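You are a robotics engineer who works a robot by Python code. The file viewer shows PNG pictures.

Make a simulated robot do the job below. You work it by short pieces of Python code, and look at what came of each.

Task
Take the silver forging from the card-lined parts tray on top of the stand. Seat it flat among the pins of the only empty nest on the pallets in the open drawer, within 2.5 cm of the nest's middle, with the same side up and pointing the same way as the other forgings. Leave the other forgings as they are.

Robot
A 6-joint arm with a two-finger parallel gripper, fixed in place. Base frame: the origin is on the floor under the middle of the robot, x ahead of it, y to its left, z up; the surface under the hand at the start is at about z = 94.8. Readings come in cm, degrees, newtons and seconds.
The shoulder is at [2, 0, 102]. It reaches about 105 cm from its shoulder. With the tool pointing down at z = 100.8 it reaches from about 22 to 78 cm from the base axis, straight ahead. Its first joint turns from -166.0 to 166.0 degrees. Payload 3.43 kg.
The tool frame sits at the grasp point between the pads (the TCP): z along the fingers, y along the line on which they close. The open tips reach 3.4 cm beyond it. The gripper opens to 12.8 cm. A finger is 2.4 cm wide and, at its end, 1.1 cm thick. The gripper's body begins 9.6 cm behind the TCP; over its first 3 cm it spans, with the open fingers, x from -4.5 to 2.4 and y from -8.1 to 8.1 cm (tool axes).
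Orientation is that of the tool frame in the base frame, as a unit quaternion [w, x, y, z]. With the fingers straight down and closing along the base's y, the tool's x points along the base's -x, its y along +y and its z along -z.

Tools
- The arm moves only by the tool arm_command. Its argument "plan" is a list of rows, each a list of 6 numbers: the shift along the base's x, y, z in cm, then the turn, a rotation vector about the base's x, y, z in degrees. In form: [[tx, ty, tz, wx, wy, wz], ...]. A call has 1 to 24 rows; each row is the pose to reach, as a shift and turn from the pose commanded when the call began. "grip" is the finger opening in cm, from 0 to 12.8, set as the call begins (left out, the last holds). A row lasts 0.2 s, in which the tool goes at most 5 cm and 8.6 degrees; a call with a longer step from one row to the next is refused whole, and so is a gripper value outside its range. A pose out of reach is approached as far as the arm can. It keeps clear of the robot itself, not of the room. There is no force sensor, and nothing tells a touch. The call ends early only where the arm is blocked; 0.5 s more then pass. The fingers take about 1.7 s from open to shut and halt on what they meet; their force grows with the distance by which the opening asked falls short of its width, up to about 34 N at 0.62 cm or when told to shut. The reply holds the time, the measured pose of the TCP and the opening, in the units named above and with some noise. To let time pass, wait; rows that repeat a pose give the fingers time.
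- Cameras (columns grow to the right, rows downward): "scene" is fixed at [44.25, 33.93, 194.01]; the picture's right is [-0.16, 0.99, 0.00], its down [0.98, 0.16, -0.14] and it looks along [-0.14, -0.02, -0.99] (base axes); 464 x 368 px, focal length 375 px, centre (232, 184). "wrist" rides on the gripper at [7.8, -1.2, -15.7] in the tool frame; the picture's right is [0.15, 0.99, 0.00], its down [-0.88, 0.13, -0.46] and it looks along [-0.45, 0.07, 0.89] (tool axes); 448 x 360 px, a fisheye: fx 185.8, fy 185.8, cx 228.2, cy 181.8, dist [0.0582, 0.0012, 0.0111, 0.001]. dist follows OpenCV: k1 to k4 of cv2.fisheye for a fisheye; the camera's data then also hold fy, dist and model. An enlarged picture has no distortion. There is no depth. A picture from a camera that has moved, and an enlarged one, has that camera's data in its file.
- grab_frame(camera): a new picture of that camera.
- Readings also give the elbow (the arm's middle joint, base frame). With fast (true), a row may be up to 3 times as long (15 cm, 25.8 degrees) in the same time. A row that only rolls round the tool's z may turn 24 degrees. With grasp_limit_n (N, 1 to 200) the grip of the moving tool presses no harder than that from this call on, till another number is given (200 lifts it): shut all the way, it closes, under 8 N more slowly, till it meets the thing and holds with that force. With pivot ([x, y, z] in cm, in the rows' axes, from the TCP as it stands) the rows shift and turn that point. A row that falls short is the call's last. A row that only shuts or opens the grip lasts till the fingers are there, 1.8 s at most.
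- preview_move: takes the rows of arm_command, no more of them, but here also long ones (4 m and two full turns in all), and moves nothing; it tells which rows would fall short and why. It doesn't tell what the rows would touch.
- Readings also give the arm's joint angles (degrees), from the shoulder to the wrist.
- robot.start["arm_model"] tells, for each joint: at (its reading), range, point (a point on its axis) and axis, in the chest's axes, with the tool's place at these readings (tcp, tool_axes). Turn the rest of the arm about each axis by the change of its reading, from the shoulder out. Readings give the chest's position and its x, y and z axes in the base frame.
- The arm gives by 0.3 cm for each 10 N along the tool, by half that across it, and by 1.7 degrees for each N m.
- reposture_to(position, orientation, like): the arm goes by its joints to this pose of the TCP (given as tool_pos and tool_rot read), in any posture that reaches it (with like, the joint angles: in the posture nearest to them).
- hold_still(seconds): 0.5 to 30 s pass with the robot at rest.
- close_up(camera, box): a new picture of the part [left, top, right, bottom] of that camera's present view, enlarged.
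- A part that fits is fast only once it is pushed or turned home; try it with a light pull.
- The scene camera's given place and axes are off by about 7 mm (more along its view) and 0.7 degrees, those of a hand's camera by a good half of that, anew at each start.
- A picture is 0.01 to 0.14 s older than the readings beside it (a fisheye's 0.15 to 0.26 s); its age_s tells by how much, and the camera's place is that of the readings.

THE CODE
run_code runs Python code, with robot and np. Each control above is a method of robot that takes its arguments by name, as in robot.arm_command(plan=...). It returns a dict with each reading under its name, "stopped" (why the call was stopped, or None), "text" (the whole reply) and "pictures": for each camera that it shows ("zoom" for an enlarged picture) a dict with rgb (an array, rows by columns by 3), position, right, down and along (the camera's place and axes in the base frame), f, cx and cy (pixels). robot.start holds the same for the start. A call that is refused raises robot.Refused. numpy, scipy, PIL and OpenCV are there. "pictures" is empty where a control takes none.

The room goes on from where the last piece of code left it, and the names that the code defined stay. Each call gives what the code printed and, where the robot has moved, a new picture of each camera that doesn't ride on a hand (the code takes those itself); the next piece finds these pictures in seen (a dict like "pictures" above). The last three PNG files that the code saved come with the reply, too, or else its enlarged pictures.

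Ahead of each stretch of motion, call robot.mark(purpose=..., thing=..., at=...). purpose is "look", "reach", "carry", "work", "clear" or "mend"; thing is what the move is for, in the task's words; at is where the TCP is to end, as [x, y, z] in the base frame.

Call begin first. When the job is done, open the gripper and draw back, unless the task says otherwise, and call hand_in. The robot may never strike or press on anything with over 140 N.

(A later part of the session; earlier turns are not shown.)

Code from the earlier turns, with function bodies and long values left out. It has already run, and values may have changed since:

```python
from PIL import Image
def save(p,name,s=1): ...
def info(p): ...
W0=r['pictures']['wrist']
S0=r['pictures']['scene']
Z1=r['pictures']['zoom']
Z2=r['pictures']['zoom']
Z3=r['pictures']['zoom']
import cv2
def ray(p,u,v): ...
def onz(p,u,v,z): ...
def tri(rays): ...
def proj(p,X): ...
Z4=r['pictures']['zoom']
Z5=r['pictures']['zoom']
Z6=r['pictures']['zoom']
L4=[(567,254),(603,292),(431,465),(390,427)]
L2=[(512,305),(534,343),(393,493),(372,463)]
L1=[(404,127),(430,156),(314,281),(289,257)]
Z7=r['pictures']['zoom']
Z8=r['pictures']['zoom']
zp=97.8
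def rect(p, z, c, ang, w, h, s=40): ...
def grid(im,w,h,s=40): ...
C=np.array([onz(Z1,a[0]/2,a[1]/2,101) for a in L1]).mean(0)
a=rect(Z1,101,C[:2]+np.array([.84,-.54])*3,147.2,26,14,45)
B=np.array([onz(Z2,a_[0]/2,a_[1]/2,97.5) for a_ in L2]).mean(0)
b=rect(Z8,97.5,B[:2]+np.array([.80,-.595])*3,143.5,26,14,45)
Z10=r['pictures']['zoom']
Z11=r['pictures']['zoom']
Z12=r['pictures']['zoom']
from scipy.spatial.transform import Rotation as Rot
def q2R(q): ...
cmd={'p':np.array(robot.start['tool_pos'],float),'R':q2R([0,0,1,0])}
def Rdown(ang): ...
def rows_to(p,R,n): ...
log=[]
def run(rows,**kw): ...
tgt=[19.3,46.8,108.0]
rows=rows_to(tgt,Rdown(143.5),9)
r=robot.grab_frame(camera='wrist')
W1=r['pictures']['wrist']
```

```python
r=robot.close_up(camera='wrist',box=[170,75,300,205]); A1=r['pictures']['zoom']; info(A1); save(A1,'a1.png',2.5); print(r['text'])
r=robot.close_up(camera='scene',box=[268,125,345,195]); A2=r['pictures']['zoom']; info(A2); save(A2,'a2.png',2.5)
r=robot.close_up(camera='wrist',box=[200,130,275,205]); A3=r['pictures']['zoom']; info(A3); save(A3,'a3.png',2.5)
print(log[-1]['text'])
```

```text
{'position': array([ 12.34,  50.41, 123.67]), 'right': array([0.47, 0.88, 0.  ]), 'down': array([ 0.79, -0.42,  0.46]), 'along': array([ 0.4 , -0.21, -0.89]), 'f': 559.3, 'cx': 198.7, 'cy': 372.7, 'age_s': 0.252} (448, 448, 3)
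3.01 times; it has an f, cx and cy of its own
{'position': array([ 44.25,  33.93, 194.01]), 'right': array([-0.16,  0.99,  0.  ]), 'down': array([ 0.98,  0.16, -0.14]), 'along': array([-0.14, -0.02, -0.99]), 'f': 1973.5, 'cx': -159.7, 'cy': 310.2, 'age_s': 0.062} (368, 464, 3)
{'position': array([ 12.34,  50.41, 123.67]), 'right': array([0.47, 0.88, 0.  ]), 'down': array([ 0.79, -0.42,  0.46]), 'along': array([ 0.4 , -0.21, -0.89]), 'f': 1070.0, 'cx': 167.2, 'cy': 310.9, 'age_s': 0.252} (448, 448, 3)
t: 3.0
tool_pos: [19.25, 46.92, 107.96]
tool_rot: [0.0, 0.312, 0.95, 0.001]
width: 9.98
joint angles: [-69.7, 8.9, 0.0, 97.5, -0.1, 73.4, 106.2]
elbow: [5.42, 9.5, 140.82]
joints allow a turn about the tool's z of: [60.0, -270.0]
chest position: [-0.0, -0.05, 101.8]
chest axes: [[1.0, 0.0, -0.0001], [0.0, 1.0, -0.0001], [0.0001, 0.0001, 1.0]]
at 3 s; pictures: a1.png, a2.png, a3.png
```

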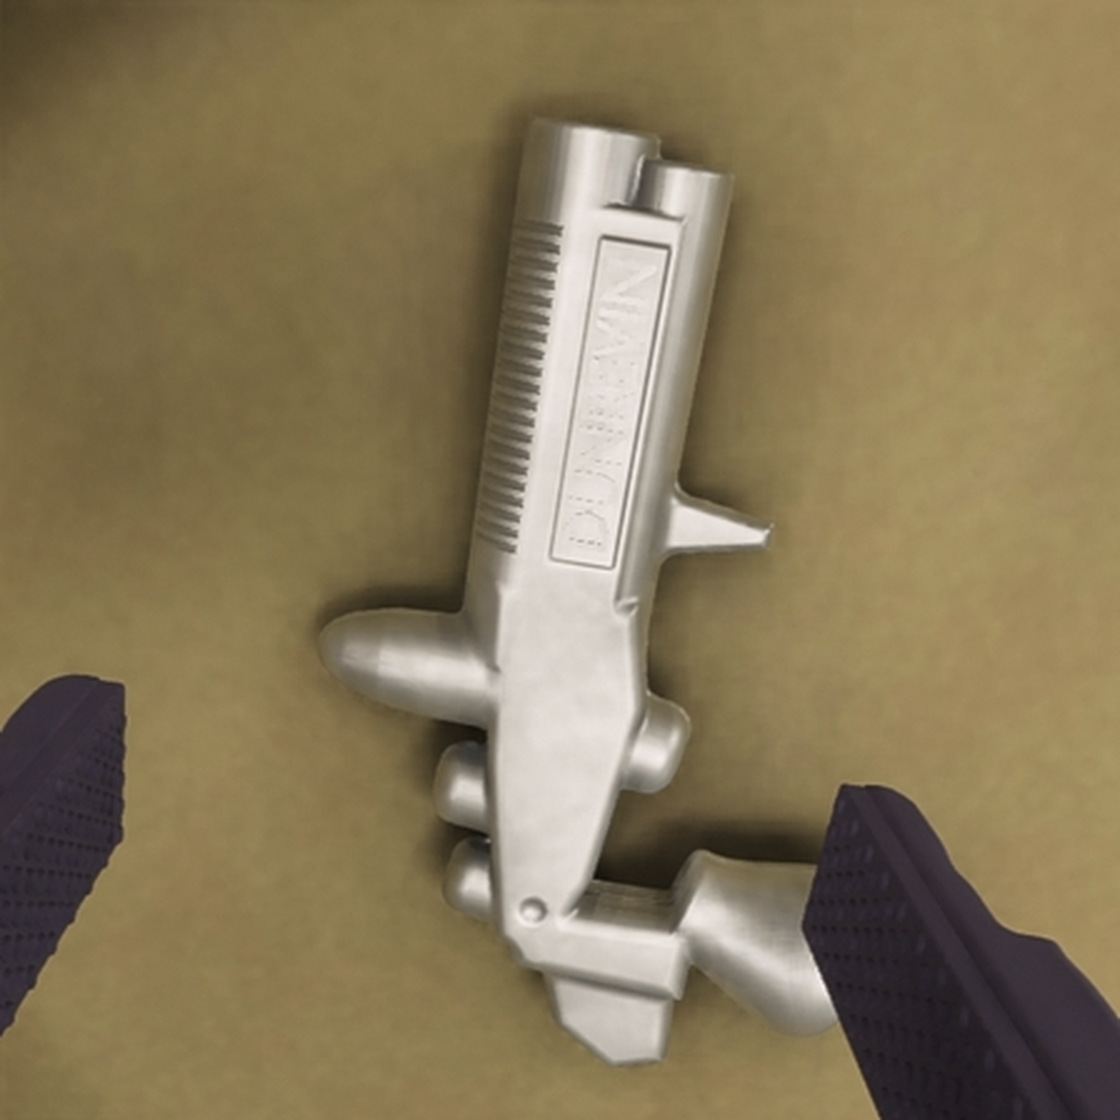

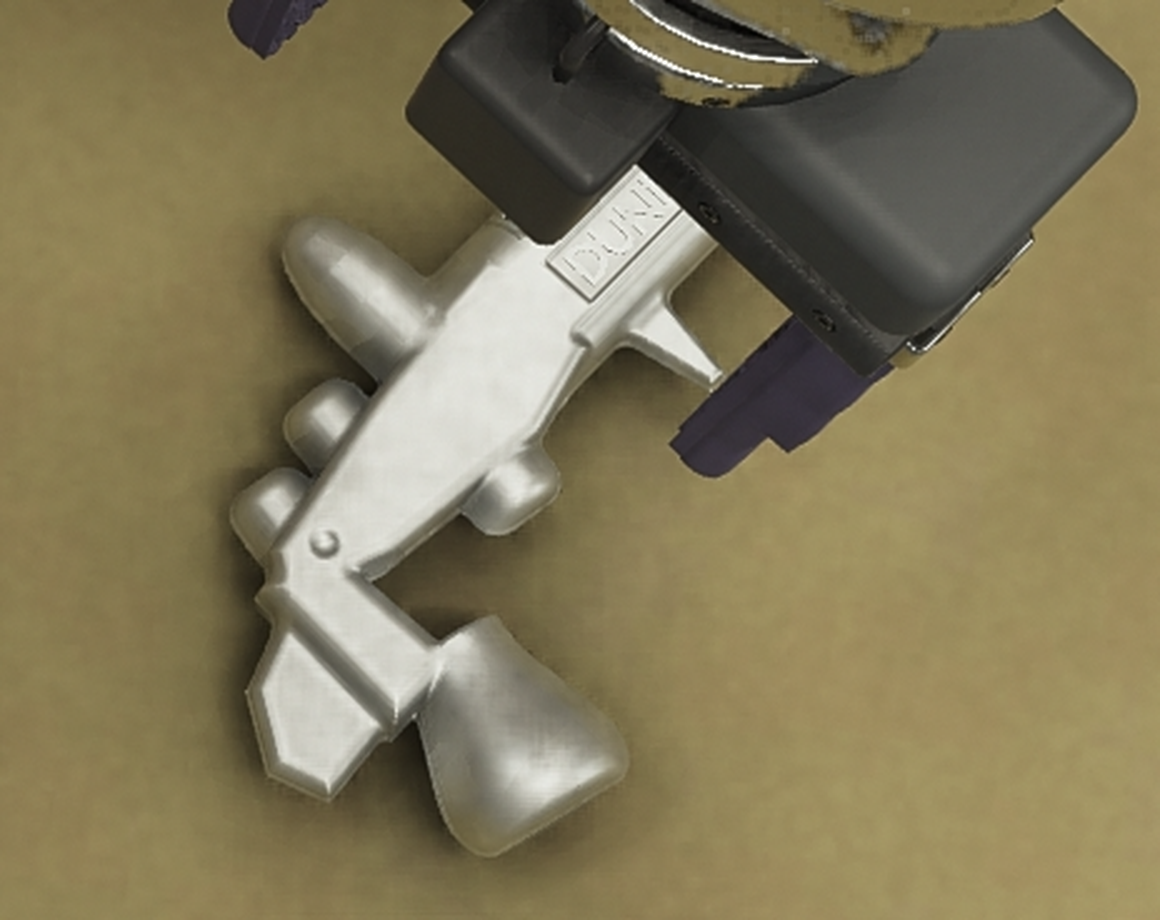

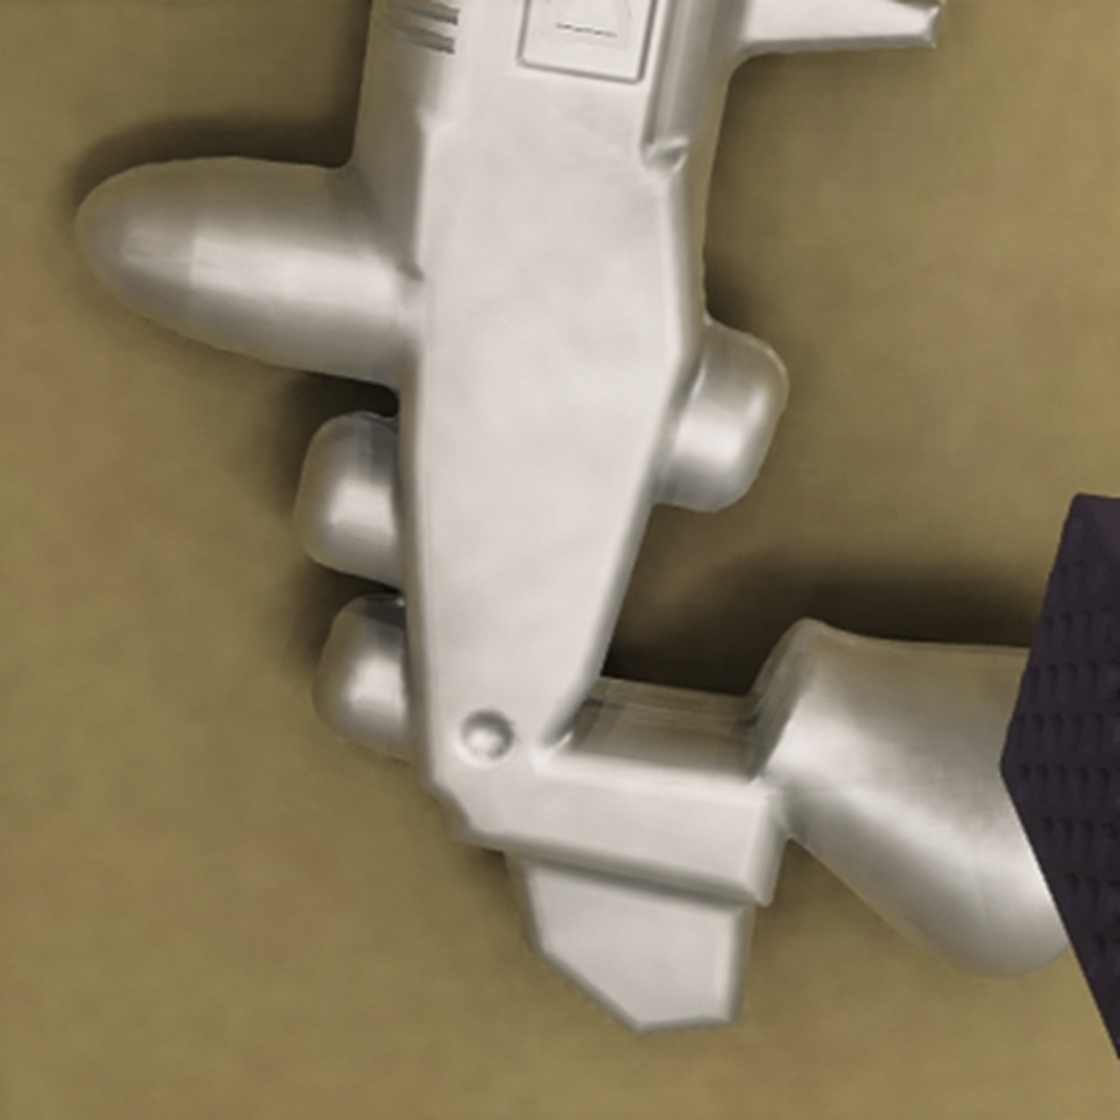

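```python
F8=dict(l0=(577,197),l1=(603,240),l2=(428,429),l3=(402,392),dim=(218,641),trig=(503,501),foot=(203,822))
FA=dict(l0=(600,236),l1=(671,246),l2=(614,569),l3=(549,561),dim=(533,910),trig=(770,536),foot=(660,1058))
for k in F8: print(k,tri([ray(Z8,F8[k][0]/2,F8[k][1]/2),ray(A1,FA[k][0]/2.5,FA[k][1]/2.5)]))
def totool(rd,X): return q2R(rd['tool_rot']).inv().apply(np.array(X)-np.array(rd['tool_pos']))
for u,v in [(124,684),(122,838),(842,785),(803,925)]:
    X=onz(A1,u/2.5,v/2.5,107.96-3.4); print(totool(log[-1],X))
for u,v in [(652,153),(654,245)]:
    X=onz(Z3,u/2,v/2,118.16-3.4); print(totool(robot.start,X))
B=np.array([onz(A1,FA[k][0]/2.5,FA[k][1]/2.5,97.5) for k in ['l0','l1','l2','l3']])
d=(B[0]+B[1]-B[2]-B[3])/2; print(B.mean(0),np.linalg.norm(d),np.degrees(np.arctan2(d[1],d[0])))
```

```text
l0 (array([13.46, 51.81, 97.15]), [0.07, 0.07])
l1 (array([14.16, 52.8 , 97.2 ]), [0.09, 0.09])
l2 (array([18.57, 49.55, 97.28]), [0.12, 0.12])
l3 (array([17.89, 48.56, 97.24]), [0.09, 0.09])
dim (array([24.24, 44.95, 97.2 ]), [0.09, 0.09])
trig (array([19.59, 52.43, 96.53]), [0.11, 0.11])
foot (array([29.09, 45.69, 96.81]), [0.09, 0.09])
[ 1.05 -5.56  3.39]
[-1.32 -5.53  3.39]
[1.04 4.83 3.41]
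[-1.27  4.83  3.41]
[ 1.15 -7.03  3.4 ]
[-1.25 -7.    3.4 ]
[16.03 50.75 97.5 ] 5.441059288656028 144.0204231766462
at 3 s; pictures: none, as the robot has not moved
```

```python
r=robot.close_up(camera='wrist',box=[140,135,200,195]); T1=r['pictures']['zoom']; save(T1,'t1.png',2)
r=robot.close_up(camera='wrist',box=[250,150,310,210]); T2=r['pictures']['zoom']; save(T2,'t2.png',2)
Image.fromarray(np.hstack([np.array(Image.open('t1.png')),np.array(Image.open('t2.png'))])).point(lambda v:min(255,int(v*1.8))).save('t.png')
r=robot.close_up(camera='scene',box=[268,105,345,170]); T3=r['pictures']['zoom']; save(T3,'t3.png',2.5)
Image.fromarray(W0['rgb'][135:205,140:310]).resize((170*8,70*8),Image.BICUBIC).point(lambda v:min(255,int(v*1.5))).save('t4.png')
import os; os.remove('t1.png'); os.remove('t2.png')
ps=[robot.grab_frame(camera='wrist')['pictures']['wrist'] for i in range(6)]
np.set_printoptions(precision=4,suppress=True)
for p in ps: print(p['position'],p['right'],p['along'])
print(A1['position'],A1['right'],A1['along'])
```

```text
[ 12.34  50.41 123.67] [0.4691 0.8831 0.0031] [ 0.4047 -0.2118 -0.8896]
[ 12.34  50.41 123.67] [0.4691 0.8831 0.0031] [ 0.4047 -0.2118 -0.8896]
[ 12.34  50.41 123.67] [0.4691 0.8831 0.0031] [ 0.4047 -0.2118 -0.8896]
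[ 12.34  50.41 123.67] [0.4691 0.8831 0.0031] [ 0.4047 -0.2118 -0.8896]
[ 12.34  50.41 123.67] [0.4691 0.8831 0.0031] [ 0.4047 -0.2118 -0.8896]
[ 12.34  50.41 123.67] [0.4691 0.8831 0.0031] [ 0.4047 -0.2118 -0.8896]
[ 12.34  50.41 123.67] [0.4691 0.8831 0.0031] [ 0.4047 -0.2118 -0.8896]
at 3 s; pictures: t.png, t3.png, t4.png
```

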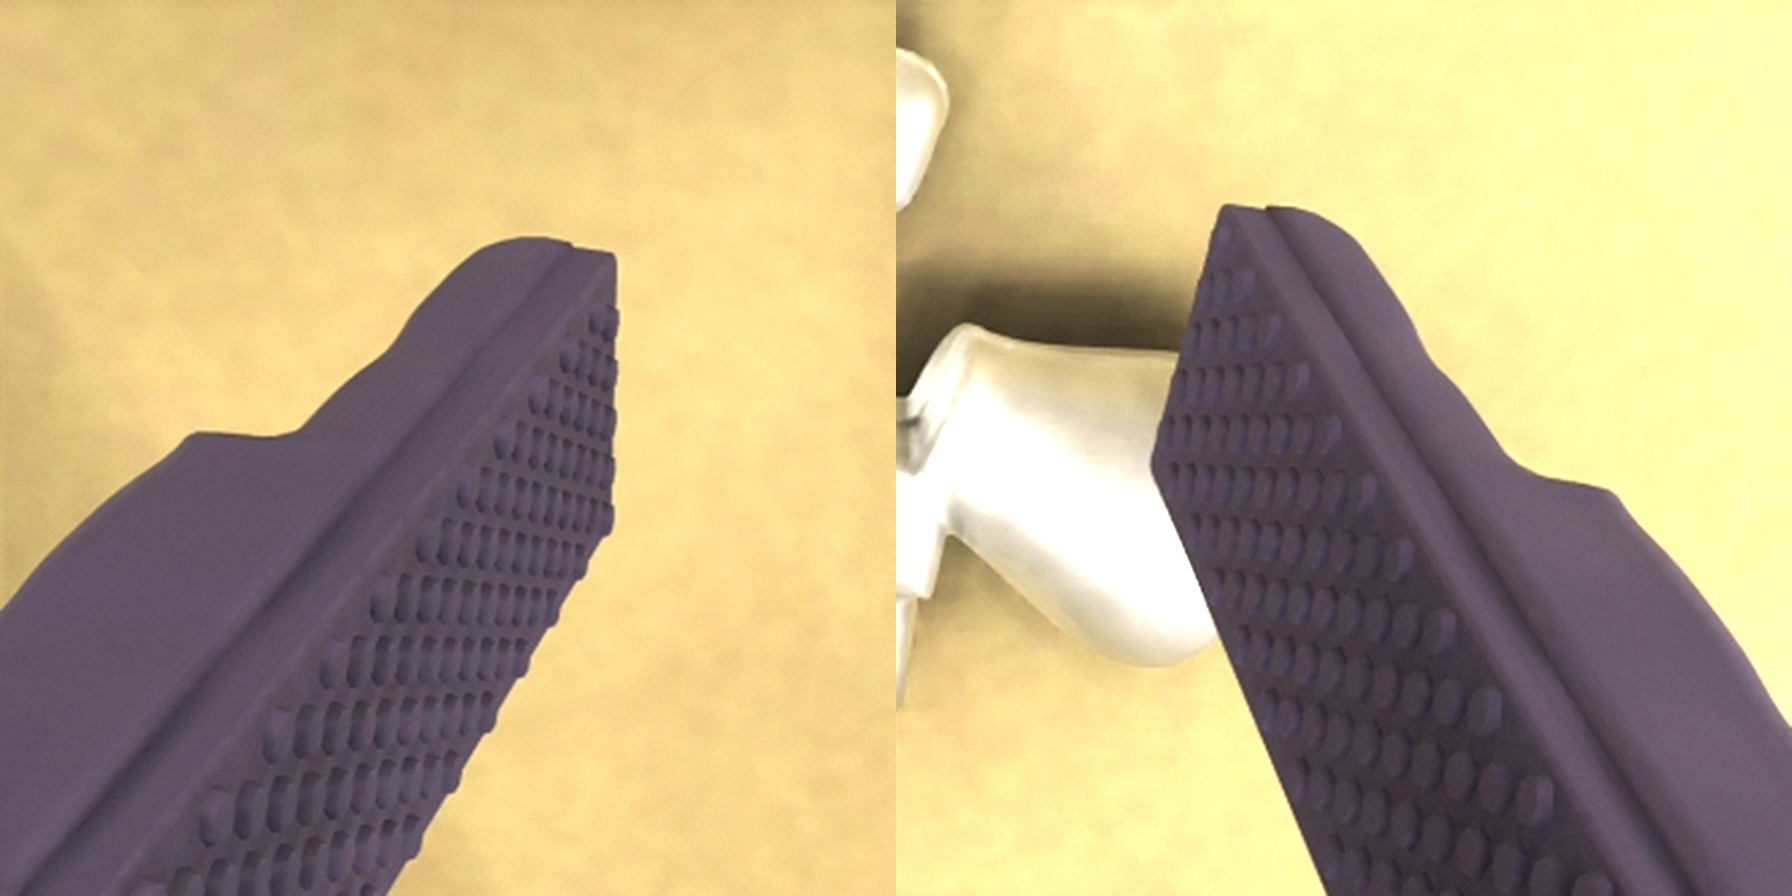

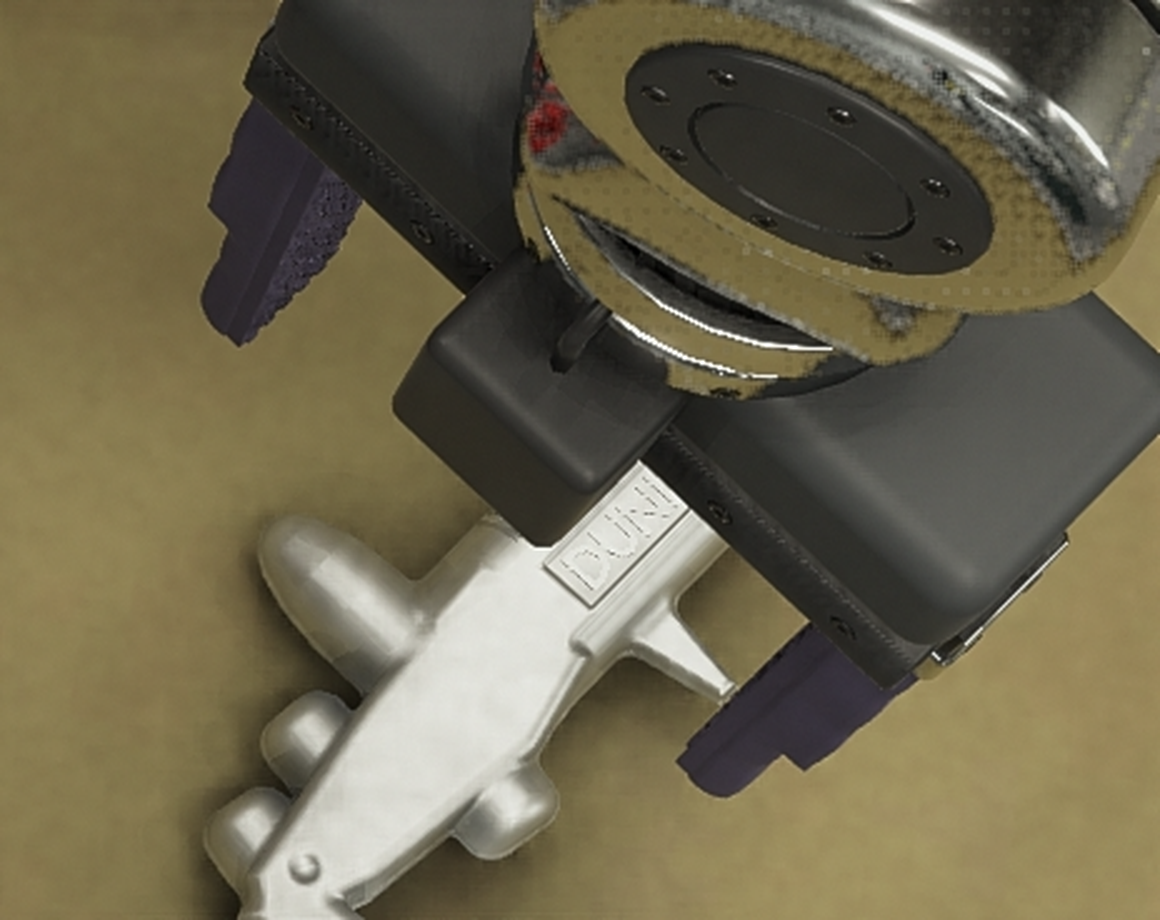

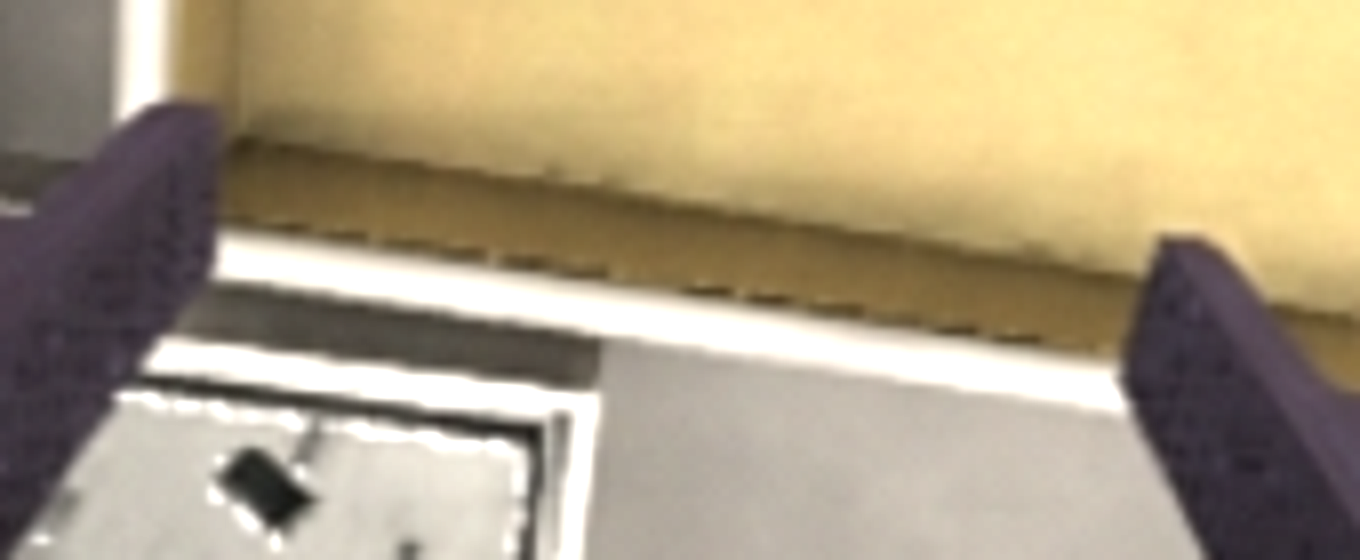

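```python
from scipy.optimize import least_squares
np.set_printoptions(precision=2,suppress=True)
def cam(p,x):
    q=dict(p); e=x[0:6] if abs(p['position'][2]-194.01)>0.02 else x[6:12]
    M=np.array([p['right'],p['down'],p['along']]).T
    U,_,Vt=np.linalg.svd(M); M=U@Vt
    q['position']=p['position']+M@e[:3]
    M2=M@Rot.from_rotvec(e[3:6],degrees=True).as_matrix()
    q['right'],q['down'],q['along']=M2.T
    return q
obs={}  # name -> list of (pic,u,v,sigma px)
def add(n,p,uv,s,sig=0.7): obs.setdefault(n,[]).append((p,uv[0]/s,uv[1]/s,sig))
for k in F8: add('t_'+k,Z8,F8[k],2,1.5 if k in('trig','foot') else .8); add('t_'+k,A1,FA[k],2.5,1.5 if k in('trig','foot') else .8)
for k,uv in zip(['l0','l1','l2','l3'],L4): add('t_'+k,Z4,uv,2,1)
for k,uv in dict(l2=(590,301),l3=(546,261),dim=(324,544),trig=(717,380),foot=(328,796)).items(): add('t_'+k,A2,uv,2.5,1.5)
P5=dict(h1t=(433,319),h1r=(514,390),h1b=(465,435),h1l=(379,370),h2t=(247,508),h2l=(209,533),h2b=(275,618),h2r=(330,581),h3t=(423,517),h3l=(389,555),h3b=(474,609),pA=(487,354),pB=(595,484),pC=(312,530),pD=(540,579),pE=(513,606))
P6=dict(h1t=(482,95),h1r=(540,163),h1b=(493,213),h1l=(432,147),h2t=(287,292),h2l=(245,321),h2b=(285,421),h2r=(345,378),h3t=(442,304),h3l=(405,347),h3b=(472,410),pA=(546,89),pB=(619,219),pC=(371,269),pD=(559,325),pE=(532,357))
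for k in P5: add('p_'+k,Z5,P5[k],2,1.5); add('p_'+k,Z6,P6[k],2,1.2)
# far forgings' label corners / dimples
for k,a,b in [('n1l0',(421,288),(487,179)),('n1l1',(446,299),(517,210)),('n1l2',(409,404),(357,373)),('n1l3',(373,386),(323,339)),('n1dim',(354,520),(124,573)),('n2dim',(661,552),(546,636)),('n2l2',(738,443),(773,434)),('n2l3',(700,425),(739,401))]:
    add(k,Z11,a,2,1.5); add(k,Z12,b,2.5,1.2)
st=robot.start; r1=log[0]
tips=[(T1,614/2,256/2,r1,1,-1,1.5),(T1,611/2,528/2,r1,-1,-1,2),(T2,(1225-896)/2,206/2,r1,1,1,1.5),(T2,(1152-896)/2,467/2,r1,-1,1,2),
      (T3,241/2.5,345/2.5,r1,-1,-1,1.5),(T3,678/2.5,762/2.5,r1,-1,1,1.5),
      (Z3,652/2,153/2,st,1,-1,1),(Z3,653/2,246/2,st,-1,-1,1),(W0,140+1162/8,135+236/8,st,1,1,.5),(W0,140+1121/8,135+372/8,st,-1,1,.5)]
def solve(extra=None,verbose=True):
    names=list(obs); X0=np.array([tri([ray(p,u,v) for p,u,v,s in obs[n]])[0] for n in names])
    pics=[]; 
    for n in names:
        for p,*_ in obs[n]:
            if not any(p is q for q in pics): pics.append(p)
    for t in tips:
        if not any(t[0] is q for q in pics): pics.append(t[0])
    poses=sorted({tuple(p['position']) for p in pics if abs(p['position'][2]-194.01)>0.02})
    def cams(x):
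        out={}
        for p in pics:
            y=x[:12].copy(); k=tuple(p['position'])
            if k in poses: i=poses.index(k); y[:6]+=x[15+6*i:21+6*i]
            out[id(p)]=cam(p,y)
        return out
    n0=15+6*len(poses)
    def f(x):
        C=cams(x); X=x[n0:].reshape(-1,3); res=[x[:3]/.25,x[3:6]/.25,x[6:9]/np.array([.5,.5,1]),x[9:12]/.45,x[12:15]/np.array([.08,.12,.1])]
        for i in range(len(poses)): res.append(x[15+6*i:21+6*i]/np.array([.03,.03,.03,.08,.08,.08]))
        for i,n in enumerate(names):
            for p,u,v,s in obs[n]: res.append((proj(C[id(p)],X[i])-[u,v])/s)
        for p,u,v,rd,sx,sy,s in tips:
            T=np.array(rd['tool_pos'])+q2R(rd['tool_rot']).apply([sx*(1.18+x[12]),sy*(rd['width']/2+x[13]),3.4+x[14]])
            res.append((proj(C[id(p)],T)-[u,v])/s)
        for pre in (['p_h'],['t_l','t_dim']):
            z=np.array([X[i,2] for i,n in enumerate(names) if any(n.startswith(a) for a in pre)])
            res.append((z-z.mean())/.06)
        if extra: res.append(extra(dict(zip(names,X))))
        return np.concatenate(res)
    s=least_squares(f,np.r_[np.zeros(n0),X0.ravel()],loss='soft_l1')
    cov=np.linalg.inv(s.jac.T@s.jac); sd=np.sqrt(np.diag(cov))
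    pts=dict(zip(names,s.x[n0:].reshape(-1,3)))
    if verbose:
        print('cost',s.cost,len(s.fun)); print(s.x[:15]); print(sd[:15]); print(s.x[15:n0].reshape(-1,6))
        for n,sdd in zip(names,sd[n0:].reshape(-1,3)): print(n,pts[n],sdd)
    return s.x,pts,cams(s.x)
xc,pts,CC=solve()
```

```text
cost 19.94047374300942 205
[ 0.38 -0.08  0.35 -0.14 -0.01  0.2  -0.4   0.18  1.16 -0.34  0.31  0.74
 -0.02  0.1  -0.05]
[0.09 0.09 0.16 0.2  0.21 0.11 0.43 0.41 0.61 0.26 0.28 0.14 0.02 0.03
 0.11]
[[ 0.   -0.03 -0.    0.06 -0.02 -0.02]
 [ 0.    0.03  0.01 -0.1   0.01  0.04]]
t_l0 [13.78 52.19 97.08] [0.05 0.05 0.17]
t_l1 [14.46 53.15 97.09] [0.05 0.05 0.17]
t_l2 [18.82 49.92 97.13] [0.04 0.04 0.17]
t_l3 [18.14 48.95 97.12] [0.04 0.04 0.17]
t_dim [24.44 45.34 97.09] [0.05 0.05 0.16]
t_trig [19.85 52.76 96.41] [0.06 0.07 0.22]
t_foot [29.31 46.08 96.6 ] [0.08 0.07 0.22]
p_h1t [51.43 29.98 97.14] [0.25 0.15 0.4 ]
p_h1r [53.31 32.18 97.15] [0.27 0.14 0.4 ]
p_h1b [55.06 30.89 97.14] [0.28 0.15 0.4 ]
p_h1l [53.28 28.59 97.14] [0.27 0.17 0.4 ]
p_h2t [58.47 24.76 97.14] [0.32 0.2  0.4 ]
p_h2l [59.56 23.6  97.14] [0.33 0.21 0.4 ]
p_h2b [62.43 25.37 97.15] [0.36 0.2  0.4 ]
p_h2r [60.82 27.03 97.14] [0.34 0.18 0.4 ]
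p_h3t [58.1  29.73 97.14] [0.31 0.16 0.4 ]
p_h3l [59.6  28.76 97.14] [0.33 0.17 0.4 ]
p_h3b [61.22 31.21 97.15] [0.34 0.15 0.4 ]
p_pA [50.78 32.01 99.54] [0.24 0.13 0.4 ]
p_pB [54.38 34.9  99.57] [0.27 0.12 0.4 ]
p_pC [57.04 27.45 99.52] [0.3  0.17 0.4 ]
p_pD [57.86 33.54 99.48] [0.31 0.13 0.4 ]
p_pE [58.94 32.84 99.46] [0.32 0.14 0.4 ]
n1l0 [ 52.9  -10.17  98.87] [0.35 0.6  0.52]
n1l1 [53.36 -9.21 99.14] [0.33 0.57 0.48]
n1l2 [ 57.91 -12.28  99.24] [0.38 0.61 0.49]
n1l3 [ 57.29 -13.34  99.12] [0.37 0.63 0.48]
n1dim [ 63.67 -17.01  99.07] [0.45 0.68 0.5 ]
n2dim [63.58 -6.21 99.16] [0.43 0.53 0.47]
n2l2 [57.91 -1.6  99.17] [0.36 0.48 0.46]
n2l3 [57.24 -2.58 99.23] [0.35 0.49 0.46]
at 3 s; pictures: none, as the robot has not moved
```

```python
def cal(p): return CC[id(p)] if id(p) in CC else cam(p,xc)
def frame(P):  # from label corners
    P=np.array(P); d=(P[0]+P[1]-P[2]-P[3])/2; a=np.degrees(np.arctan2(d[1],d[0])); return P.mean(0),a,np.linalg.norm(d)
Bt,at,lt=frame([pts['t_l%d'%i] for i in range(4)]); print(Bt,at,lt)
def e(a): return np.array([np.cos(np.radians(a)),np.sin(np.radians(a)),0]),np.array([-np.sin(np.radians(a)),np.cos(np.radians(a)),0])
def loc(X,O,a): e1,e2=e(a); return np.array([(X-O)@e1,(X-O)@e2,X[2]-O[2]])
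Ot=Bt-3*e(at)[0]; print('dimple',loc(pts['t_dim'],Ot,at))
L7=[(820,221),(858,264),(663,468),(621,426)]
Bn,an,ln=frame([onz(cal(Z7),u/3,v/3,99.4) for u,v in L7]); On=Bn-3*e(an)[0]; print(Bn,an,ln,'dimple',loc(onz(cal(Z7),384/3,729/3,99.4),On,an))
nb=dict(A=(784,122),B=(897,327),C=(503,408),D=(801,491),E=(756,545),F=(270,769),G=(472,774))
em=dict(A=(1316,202),C=(1039,488),D=(1336,576),E=(1294,626),F=(813,852),G=(1015,855))
for k in nb:
    X=onz(cal(Z7),nb[k][0]/3,nb[k][1]/3,99.5); print(k,loc(X,On,an), onz(cal(Z7),em[k][0]/3,em[k][1]/3,99.5)-X if k in em else '')
a=rect(cal(Z7),98.3,On,an,26,16,45); b=rect(cal(A1),96.0,Ot,at,26,16,45)
Image.fromarray(np.vstack([grid(a,26,16,45),grid(b,26,16,45)])).save('r.png')
```

```text
[16.3  51.05 97.1 ] 143.42645949663194 5.430100748031117
dimple [-6.94 -0.26 -0.02]
[55.22 21.16 99.4 ] 144.63077676608367 5.502092362912856 dimple [-7.04 -0.19  0.  ]
A [6.67 2.45 0.1 ] [-0.03 10.72  0.  ]
B [ 5.4  -1.99  0.1 ] 
C [-1.11  2.51  0.1 ] [-0.06 10.72  0.  ]
D [ 1.85 -2.86  0.1 ] [ 0.04 10.68  0.  ]
E [ 0.5  -2.96  0.1 ] [-0.05 10.71  0.  ]
F [-9.09  0.87  0.1 ] [-0.04 10.76  0.  ]
G [-6.42 -2.05  0.1 ] [-0.07 10.74  0.  ]
at 3 s; pictures: r.png
```

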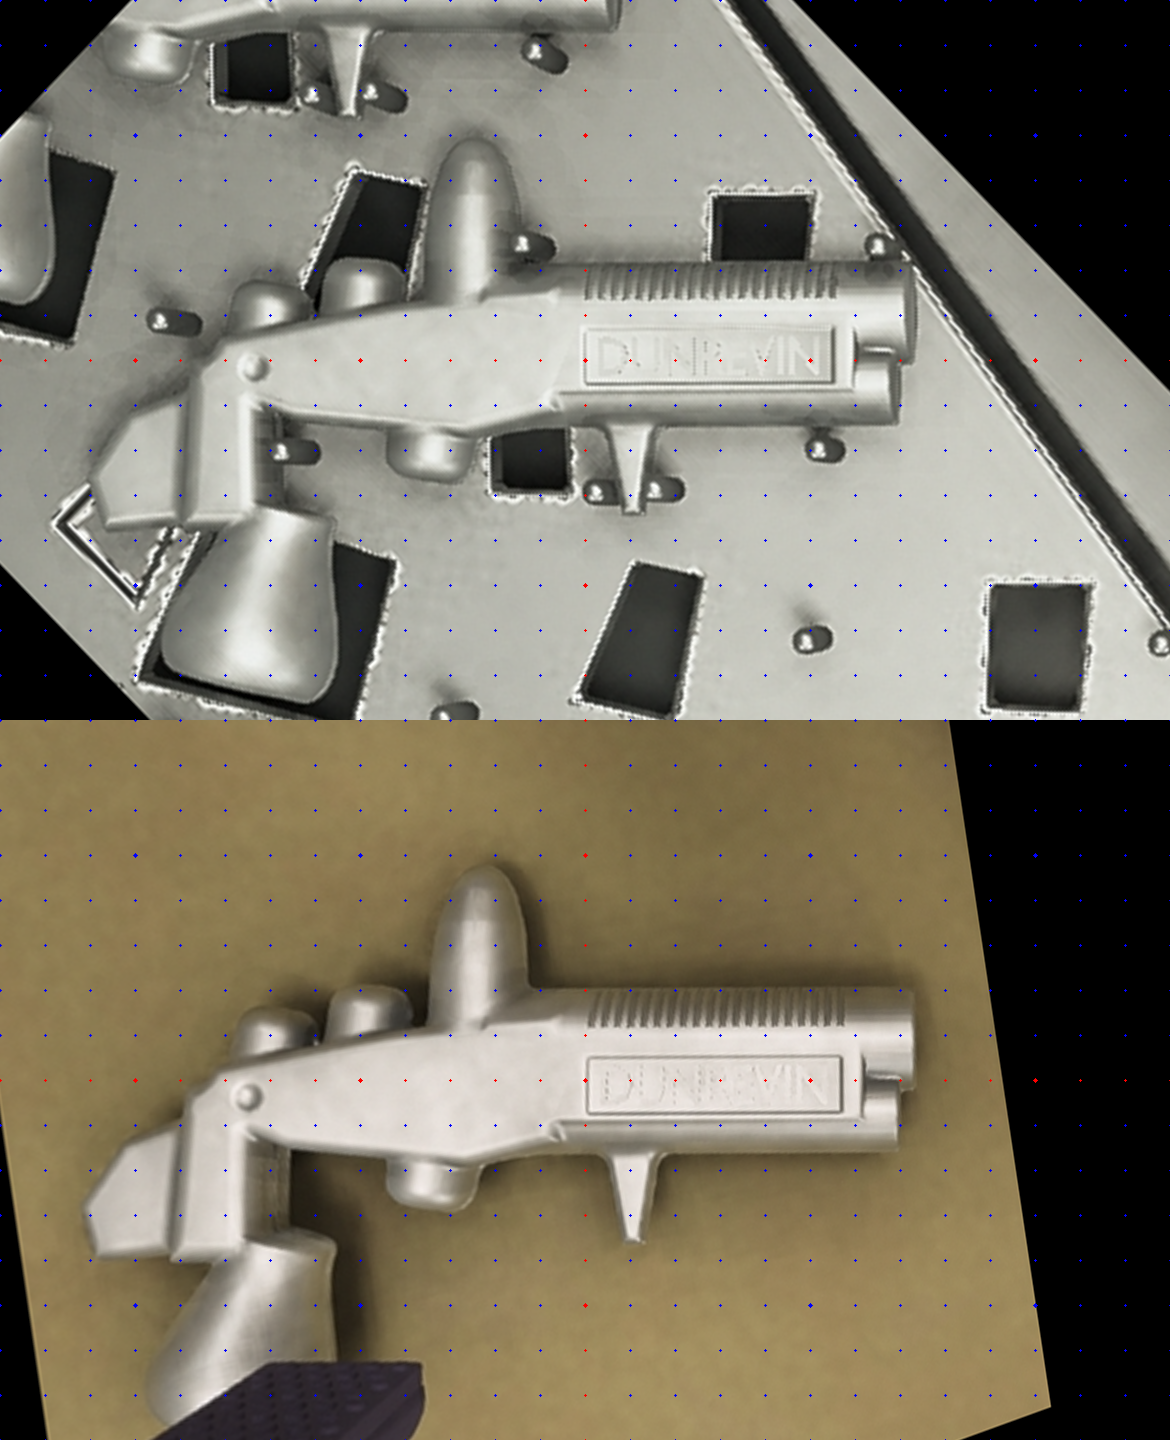

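```python
e1,e2=e(at)
G=Ot+3.58*e1+0.22*e2; G[2]=98.55; print(G)
meas=np.array(log[-1]['tool_pos']); dp=G-meas
dp[:2]+=0.3*(meas-cmd['p'])[:2]
n=10; rows=[]
for i in range(n):
    t=(i+1)/n; a=(1-np.cos(np.pi*min(1,t/0.65)))/2; b=(1-np.cos(np.pi*t))/2
    rows.append([dp[0]*a,dp[1]*a,dp[2]*b,0,0,-0.15*a])
robot.mark(purpose='reach',thing='silver forging',at=[float(v) for v in G])
r=run(rows,grip=6.0)
r=robot.close_up(camera='wrist',box=[150,70,320,240]); B1=r['pictures']['zoom']; info(B1); save(B1,'b1.png',2.5)
b=rect(cal(B1),96.0,Ot,at,26,16,45); Image.fromarray(grid(b,26,16,45)).save('r.png')
```

```text
[15.7  51.22 98.55]
stopped None t 5.2 pos [15.56 51.08 98.66] cmd [15.74 51.13 98.59] rot err [ 0.11 -0.04  0.29] w 5.99
{'position': array([  8.61,  54.75, 114.37]), 'right': array([0.47, 0.88, 0.  ]), 'down': array([ 0.78, -0.42,  0.46]), 'along': array([ 0.41, -0.21, -0.89]), 'f': 411.7, 'cx': 203.5, 'cy': 301.5, 'age_s': 0.244} (448, 448, 3)
at 5 s; pictures: scene, b1.png, r.png
```

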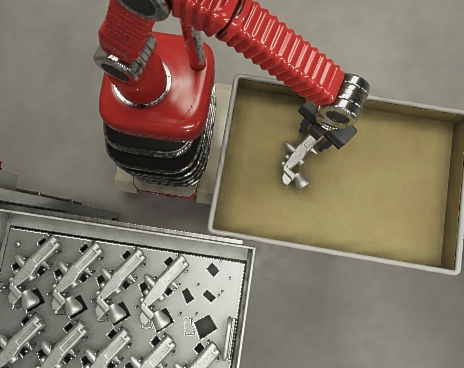

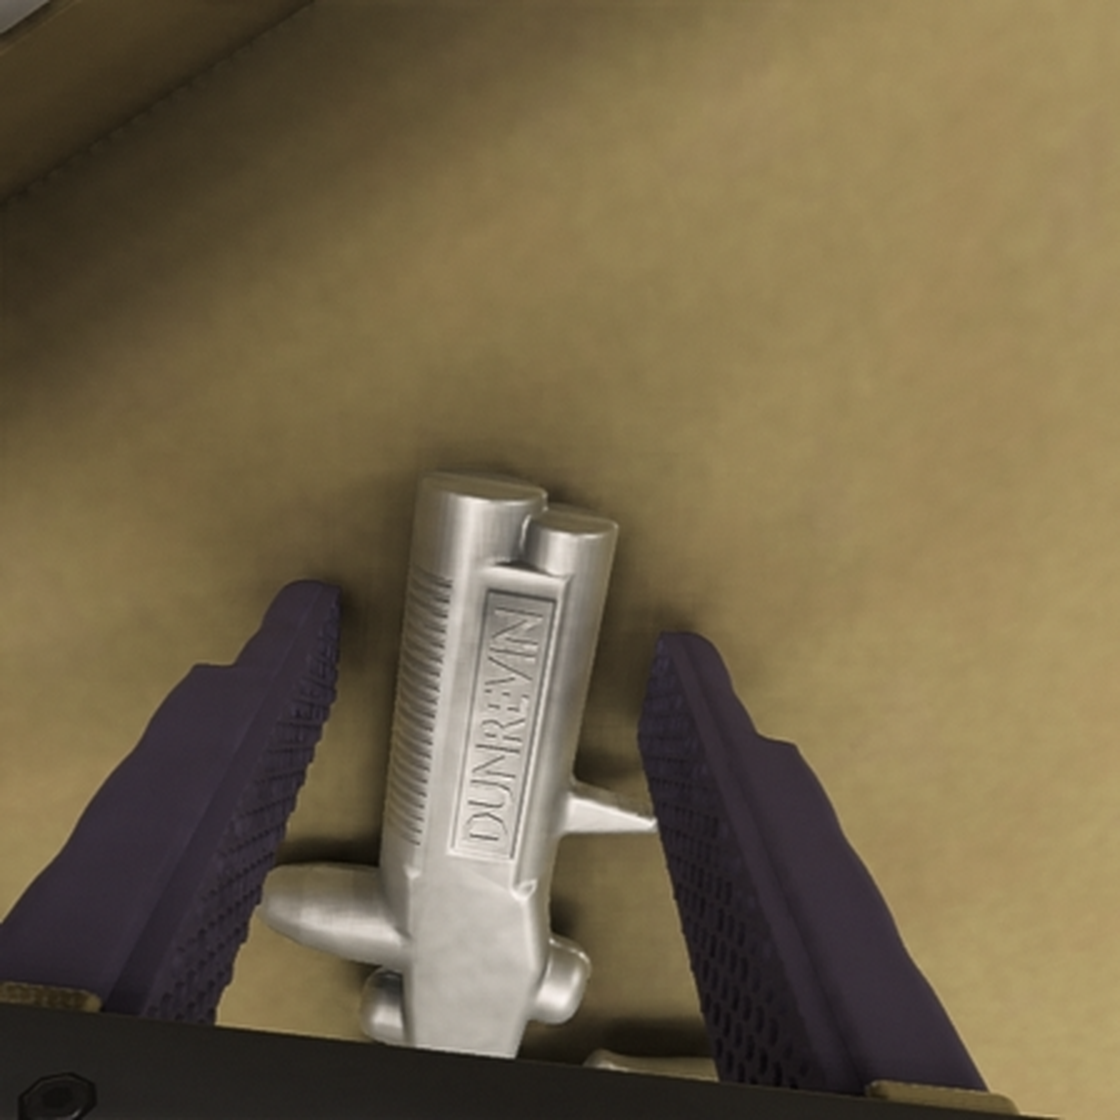

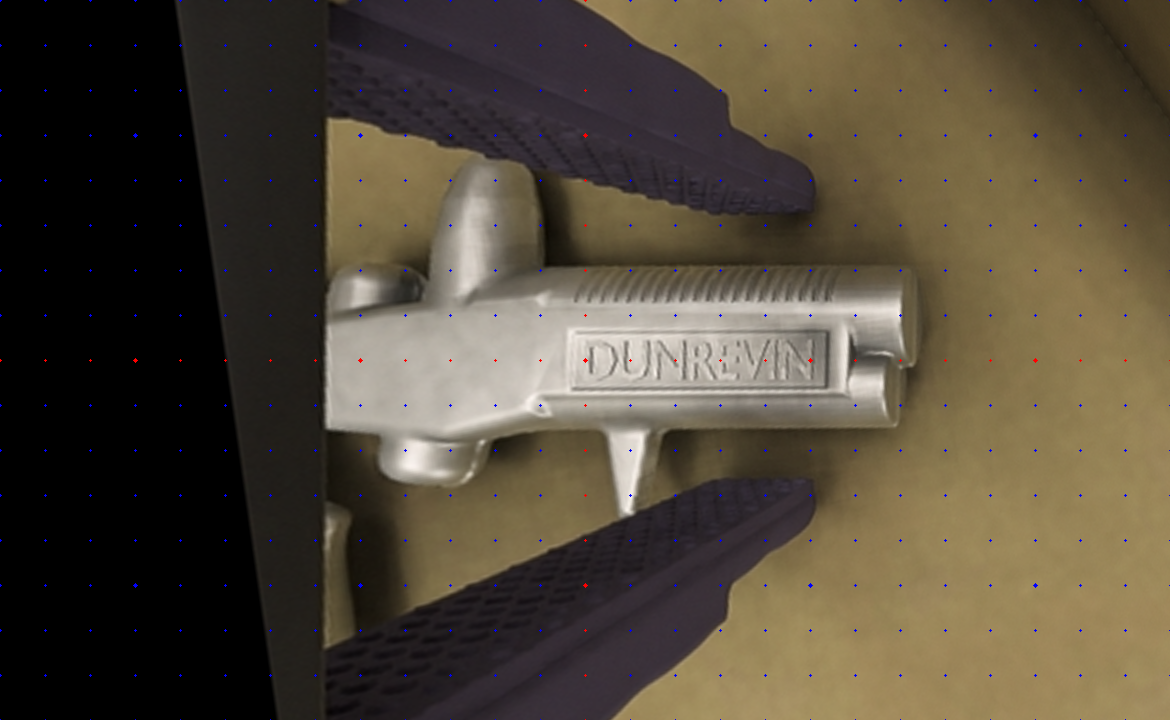

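```python
FB=dict(l0=(485,589),l1=(558,599),l2=(515,860),l3=(448,855))
for k in FB: add('t_'+k,B1,FB[k],2.5,.8)
r2=log[-1]
tips+= [(B1,339/2.5,588/2.5,r2,1,-1,1),(B1,661/2.5,632/2.5,r2,1,1,1),(B1,638/2.5,733/2.5,r2,-1,1,1.5)]
xc,pts,CC=solve(verbose=False); print(xc[:15]); print(xc[15:33].reshape(-1,6))
for k in pts:
    if k[0]=='t' or k in('p_h1t','p_pA'): print(k,pts[k])
Bt,at,lt=frame([pts['t_l%d'%i] for i in range(4)]); Ot=Bt-3*e(at)[0]; print(Bt,at,lt)
print(loc(np.array(r2['tool_pos']),Ot,at))
for u,v in [(339,588),(661,632),(638,733)]: print(loc(onz(cal(B1),u/2.5,v/2.5,95.26),Ot,at))
```

```text
[ 0.44 -0.04  0.33 -0.09 -0.21  0.12 -0.25  0.26  1.   -0.27  0.18  0.79
 -0.02  0.12 -0.04]
[[-0.01  0.01  0.   -0.02 -0.03  0.  ]
 [ 0.   -0.04 -0.    0.09 -0.03 -0.04]
 [ 0.01  0.02  0.01 -0.07  0.04  0.05]]
t_l0 [13.73 52.15 97.03]
t_l1 [14.43 53.12 97.05]
t_l2 [18.79 49.9  97.07]
t_l3 [18.11 48.91 97.08]
t_dim [24.42 45.3  97.05]
t_trig [19.83 52.74 96.37]
t_foot [29.3  46.04 96.55]
p_h1t [51.45 29.9  97.13]
p_pA [50.79 31.94 99.52]
[16.27 51.02 97.06] 143.52503465301376 5.432870358471726
[3.6  0.37 1.6 ]
[ 4.74  3.39 -1.8 ]
[ 4.75 -2.85 -1.8 ]
[ 2.55 -2.85 -1.8 ]
at 5 s; pictures: none, as the robot has not moved
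```

```python
robot.mark(purpose='reach',thing='silver forging',at=[float(v) for v in r2['tool_pos']])
r3=run([[0,0,0,0,0,0]],grip=0)
r=robot.close_up(camera='wrist',box=[150,70,320,240]); B2=r['pictures']['zoom']; info(B2); save(B2,'b2.png',2.5)
# tray rim corner near robot / front-left corner, drawer corner
print('rim rear-left',tri([ray(cal(S0),477/2,151/2),ray(cal(W1),139/2,253/2)]))
print('rim front-left',tri([ray(cal(S0),421/2,462/2),ray(cal(W0),316/2,322/2)]))
print('rim front-right',tri([ray(cal(S0),916/2,545/2),ray(cal(W0),792/2,403/2)]))
print('drawer corner',tri([ray(cal(S0),509/2,496/2),ray(cal(W0),428/2,370/2)]))
```

```text
stopped None t 6.4 pos [15.59 51.1  98.63] cmd [15.74 51.13 98.59] rot err [ 0.22 -0.07 -0.18] w 3.52
{'position': array([  8.63,  54.81, 114.31]), 'right': array([0.47, 0.88, 0.  ]), 'down': array([ 0.78, -0.42,  0.46]), 'along': array([ 0.4 , -0.21, -0.89]), 'f': 411.7, 'cx': 203.5, 'cy': 301.5, 'age_s': 0.244} (448, 448, 3)
rim rear-left (array([  3.8 ,  29.38, 101.24]), [0.18, 0.18])
rim front-left (array([43.66, 28.09, 99.95]), [0.36, 0.36])
rim front-right (array([ 44.82,  88.56, 101.11]), [0.03, 0.03])
drawer corner (array([ 46.31,  39.6 , 101.62]), [0.04, 0.04])
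at 6 s; pictures: scene, b2.png
```

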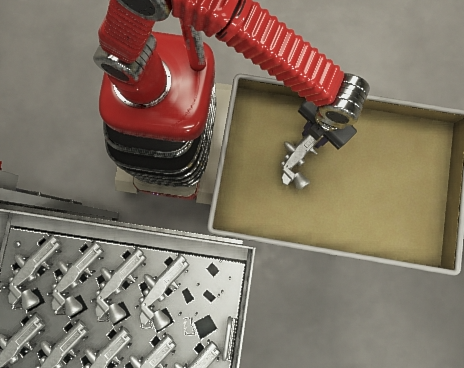

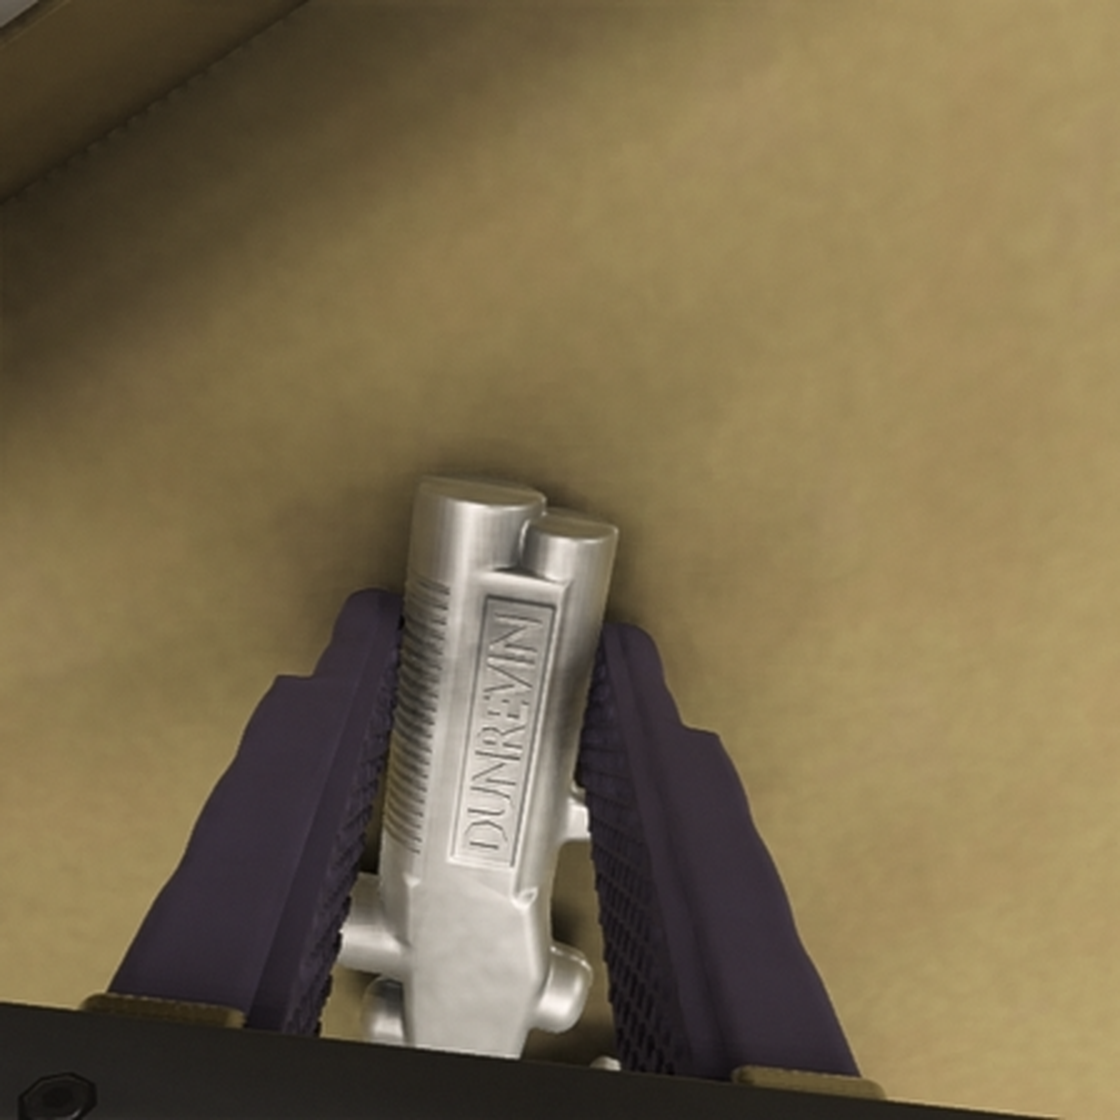

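```python
robot.mark(purpose='carry',thing='silver forging',at=[54.9,32.3,100.9])
n=9; rows=[]
for i in range(n):
    t=(i+1)/n; b=(1-np.cos(np.pi*t))/2; a=(1-np.cos(np.pi*max(0,(t-.25)/.75)))/2
    rows.append([5*a,-2.5*a,8.5*b,0,0,0])
r4=run(rows)
r=robot.close_up(camera='wrist',box=[150,70,320,240]); B3=r['pictures']['zoom']; info(B3); save(B3,'b3.png',2.5)
r=robot.close_up(camera='scene',box=[265,130,355,210]); B4=r['pictures']['zoom']; info(B4); save(B4,'b4.png',2.5)
```

```text
stopped None t 8.5 pos [ 20.62  48.58 107.26] cmd [ 20.74  48.63 107.09] rot err [-0.22 -0.29 -0.18] w 0.01
{'position': array([ 13.81,  52.24, 122.88]), 'right': array([0.48, 0.88, 0.  ]), 'down': array([ 0.78, -0.42,  0.46]), 'along': array([ 0.4 , -0.22, -0.89]), 'f': 411.7, 'cx': 203.5, 'cy': 301.5, 'age_s': 0.243} (448, 448, 3)
{'position': array([ 44.25,  33.93, 194.01]), 'right': array([-0.16,  0.99,  0.  ]), 'down': array([ 0.98,  0.16, -0.14]), 'along': array([-0.14, -0.02, -0.99]), 'f': 1726.8, 'cx': -126.8, 'cy': 248.4, 'age_s': 0.086} (368, 464, 3)
at 9 s; pictures: scene, b3.png, b4.png
```

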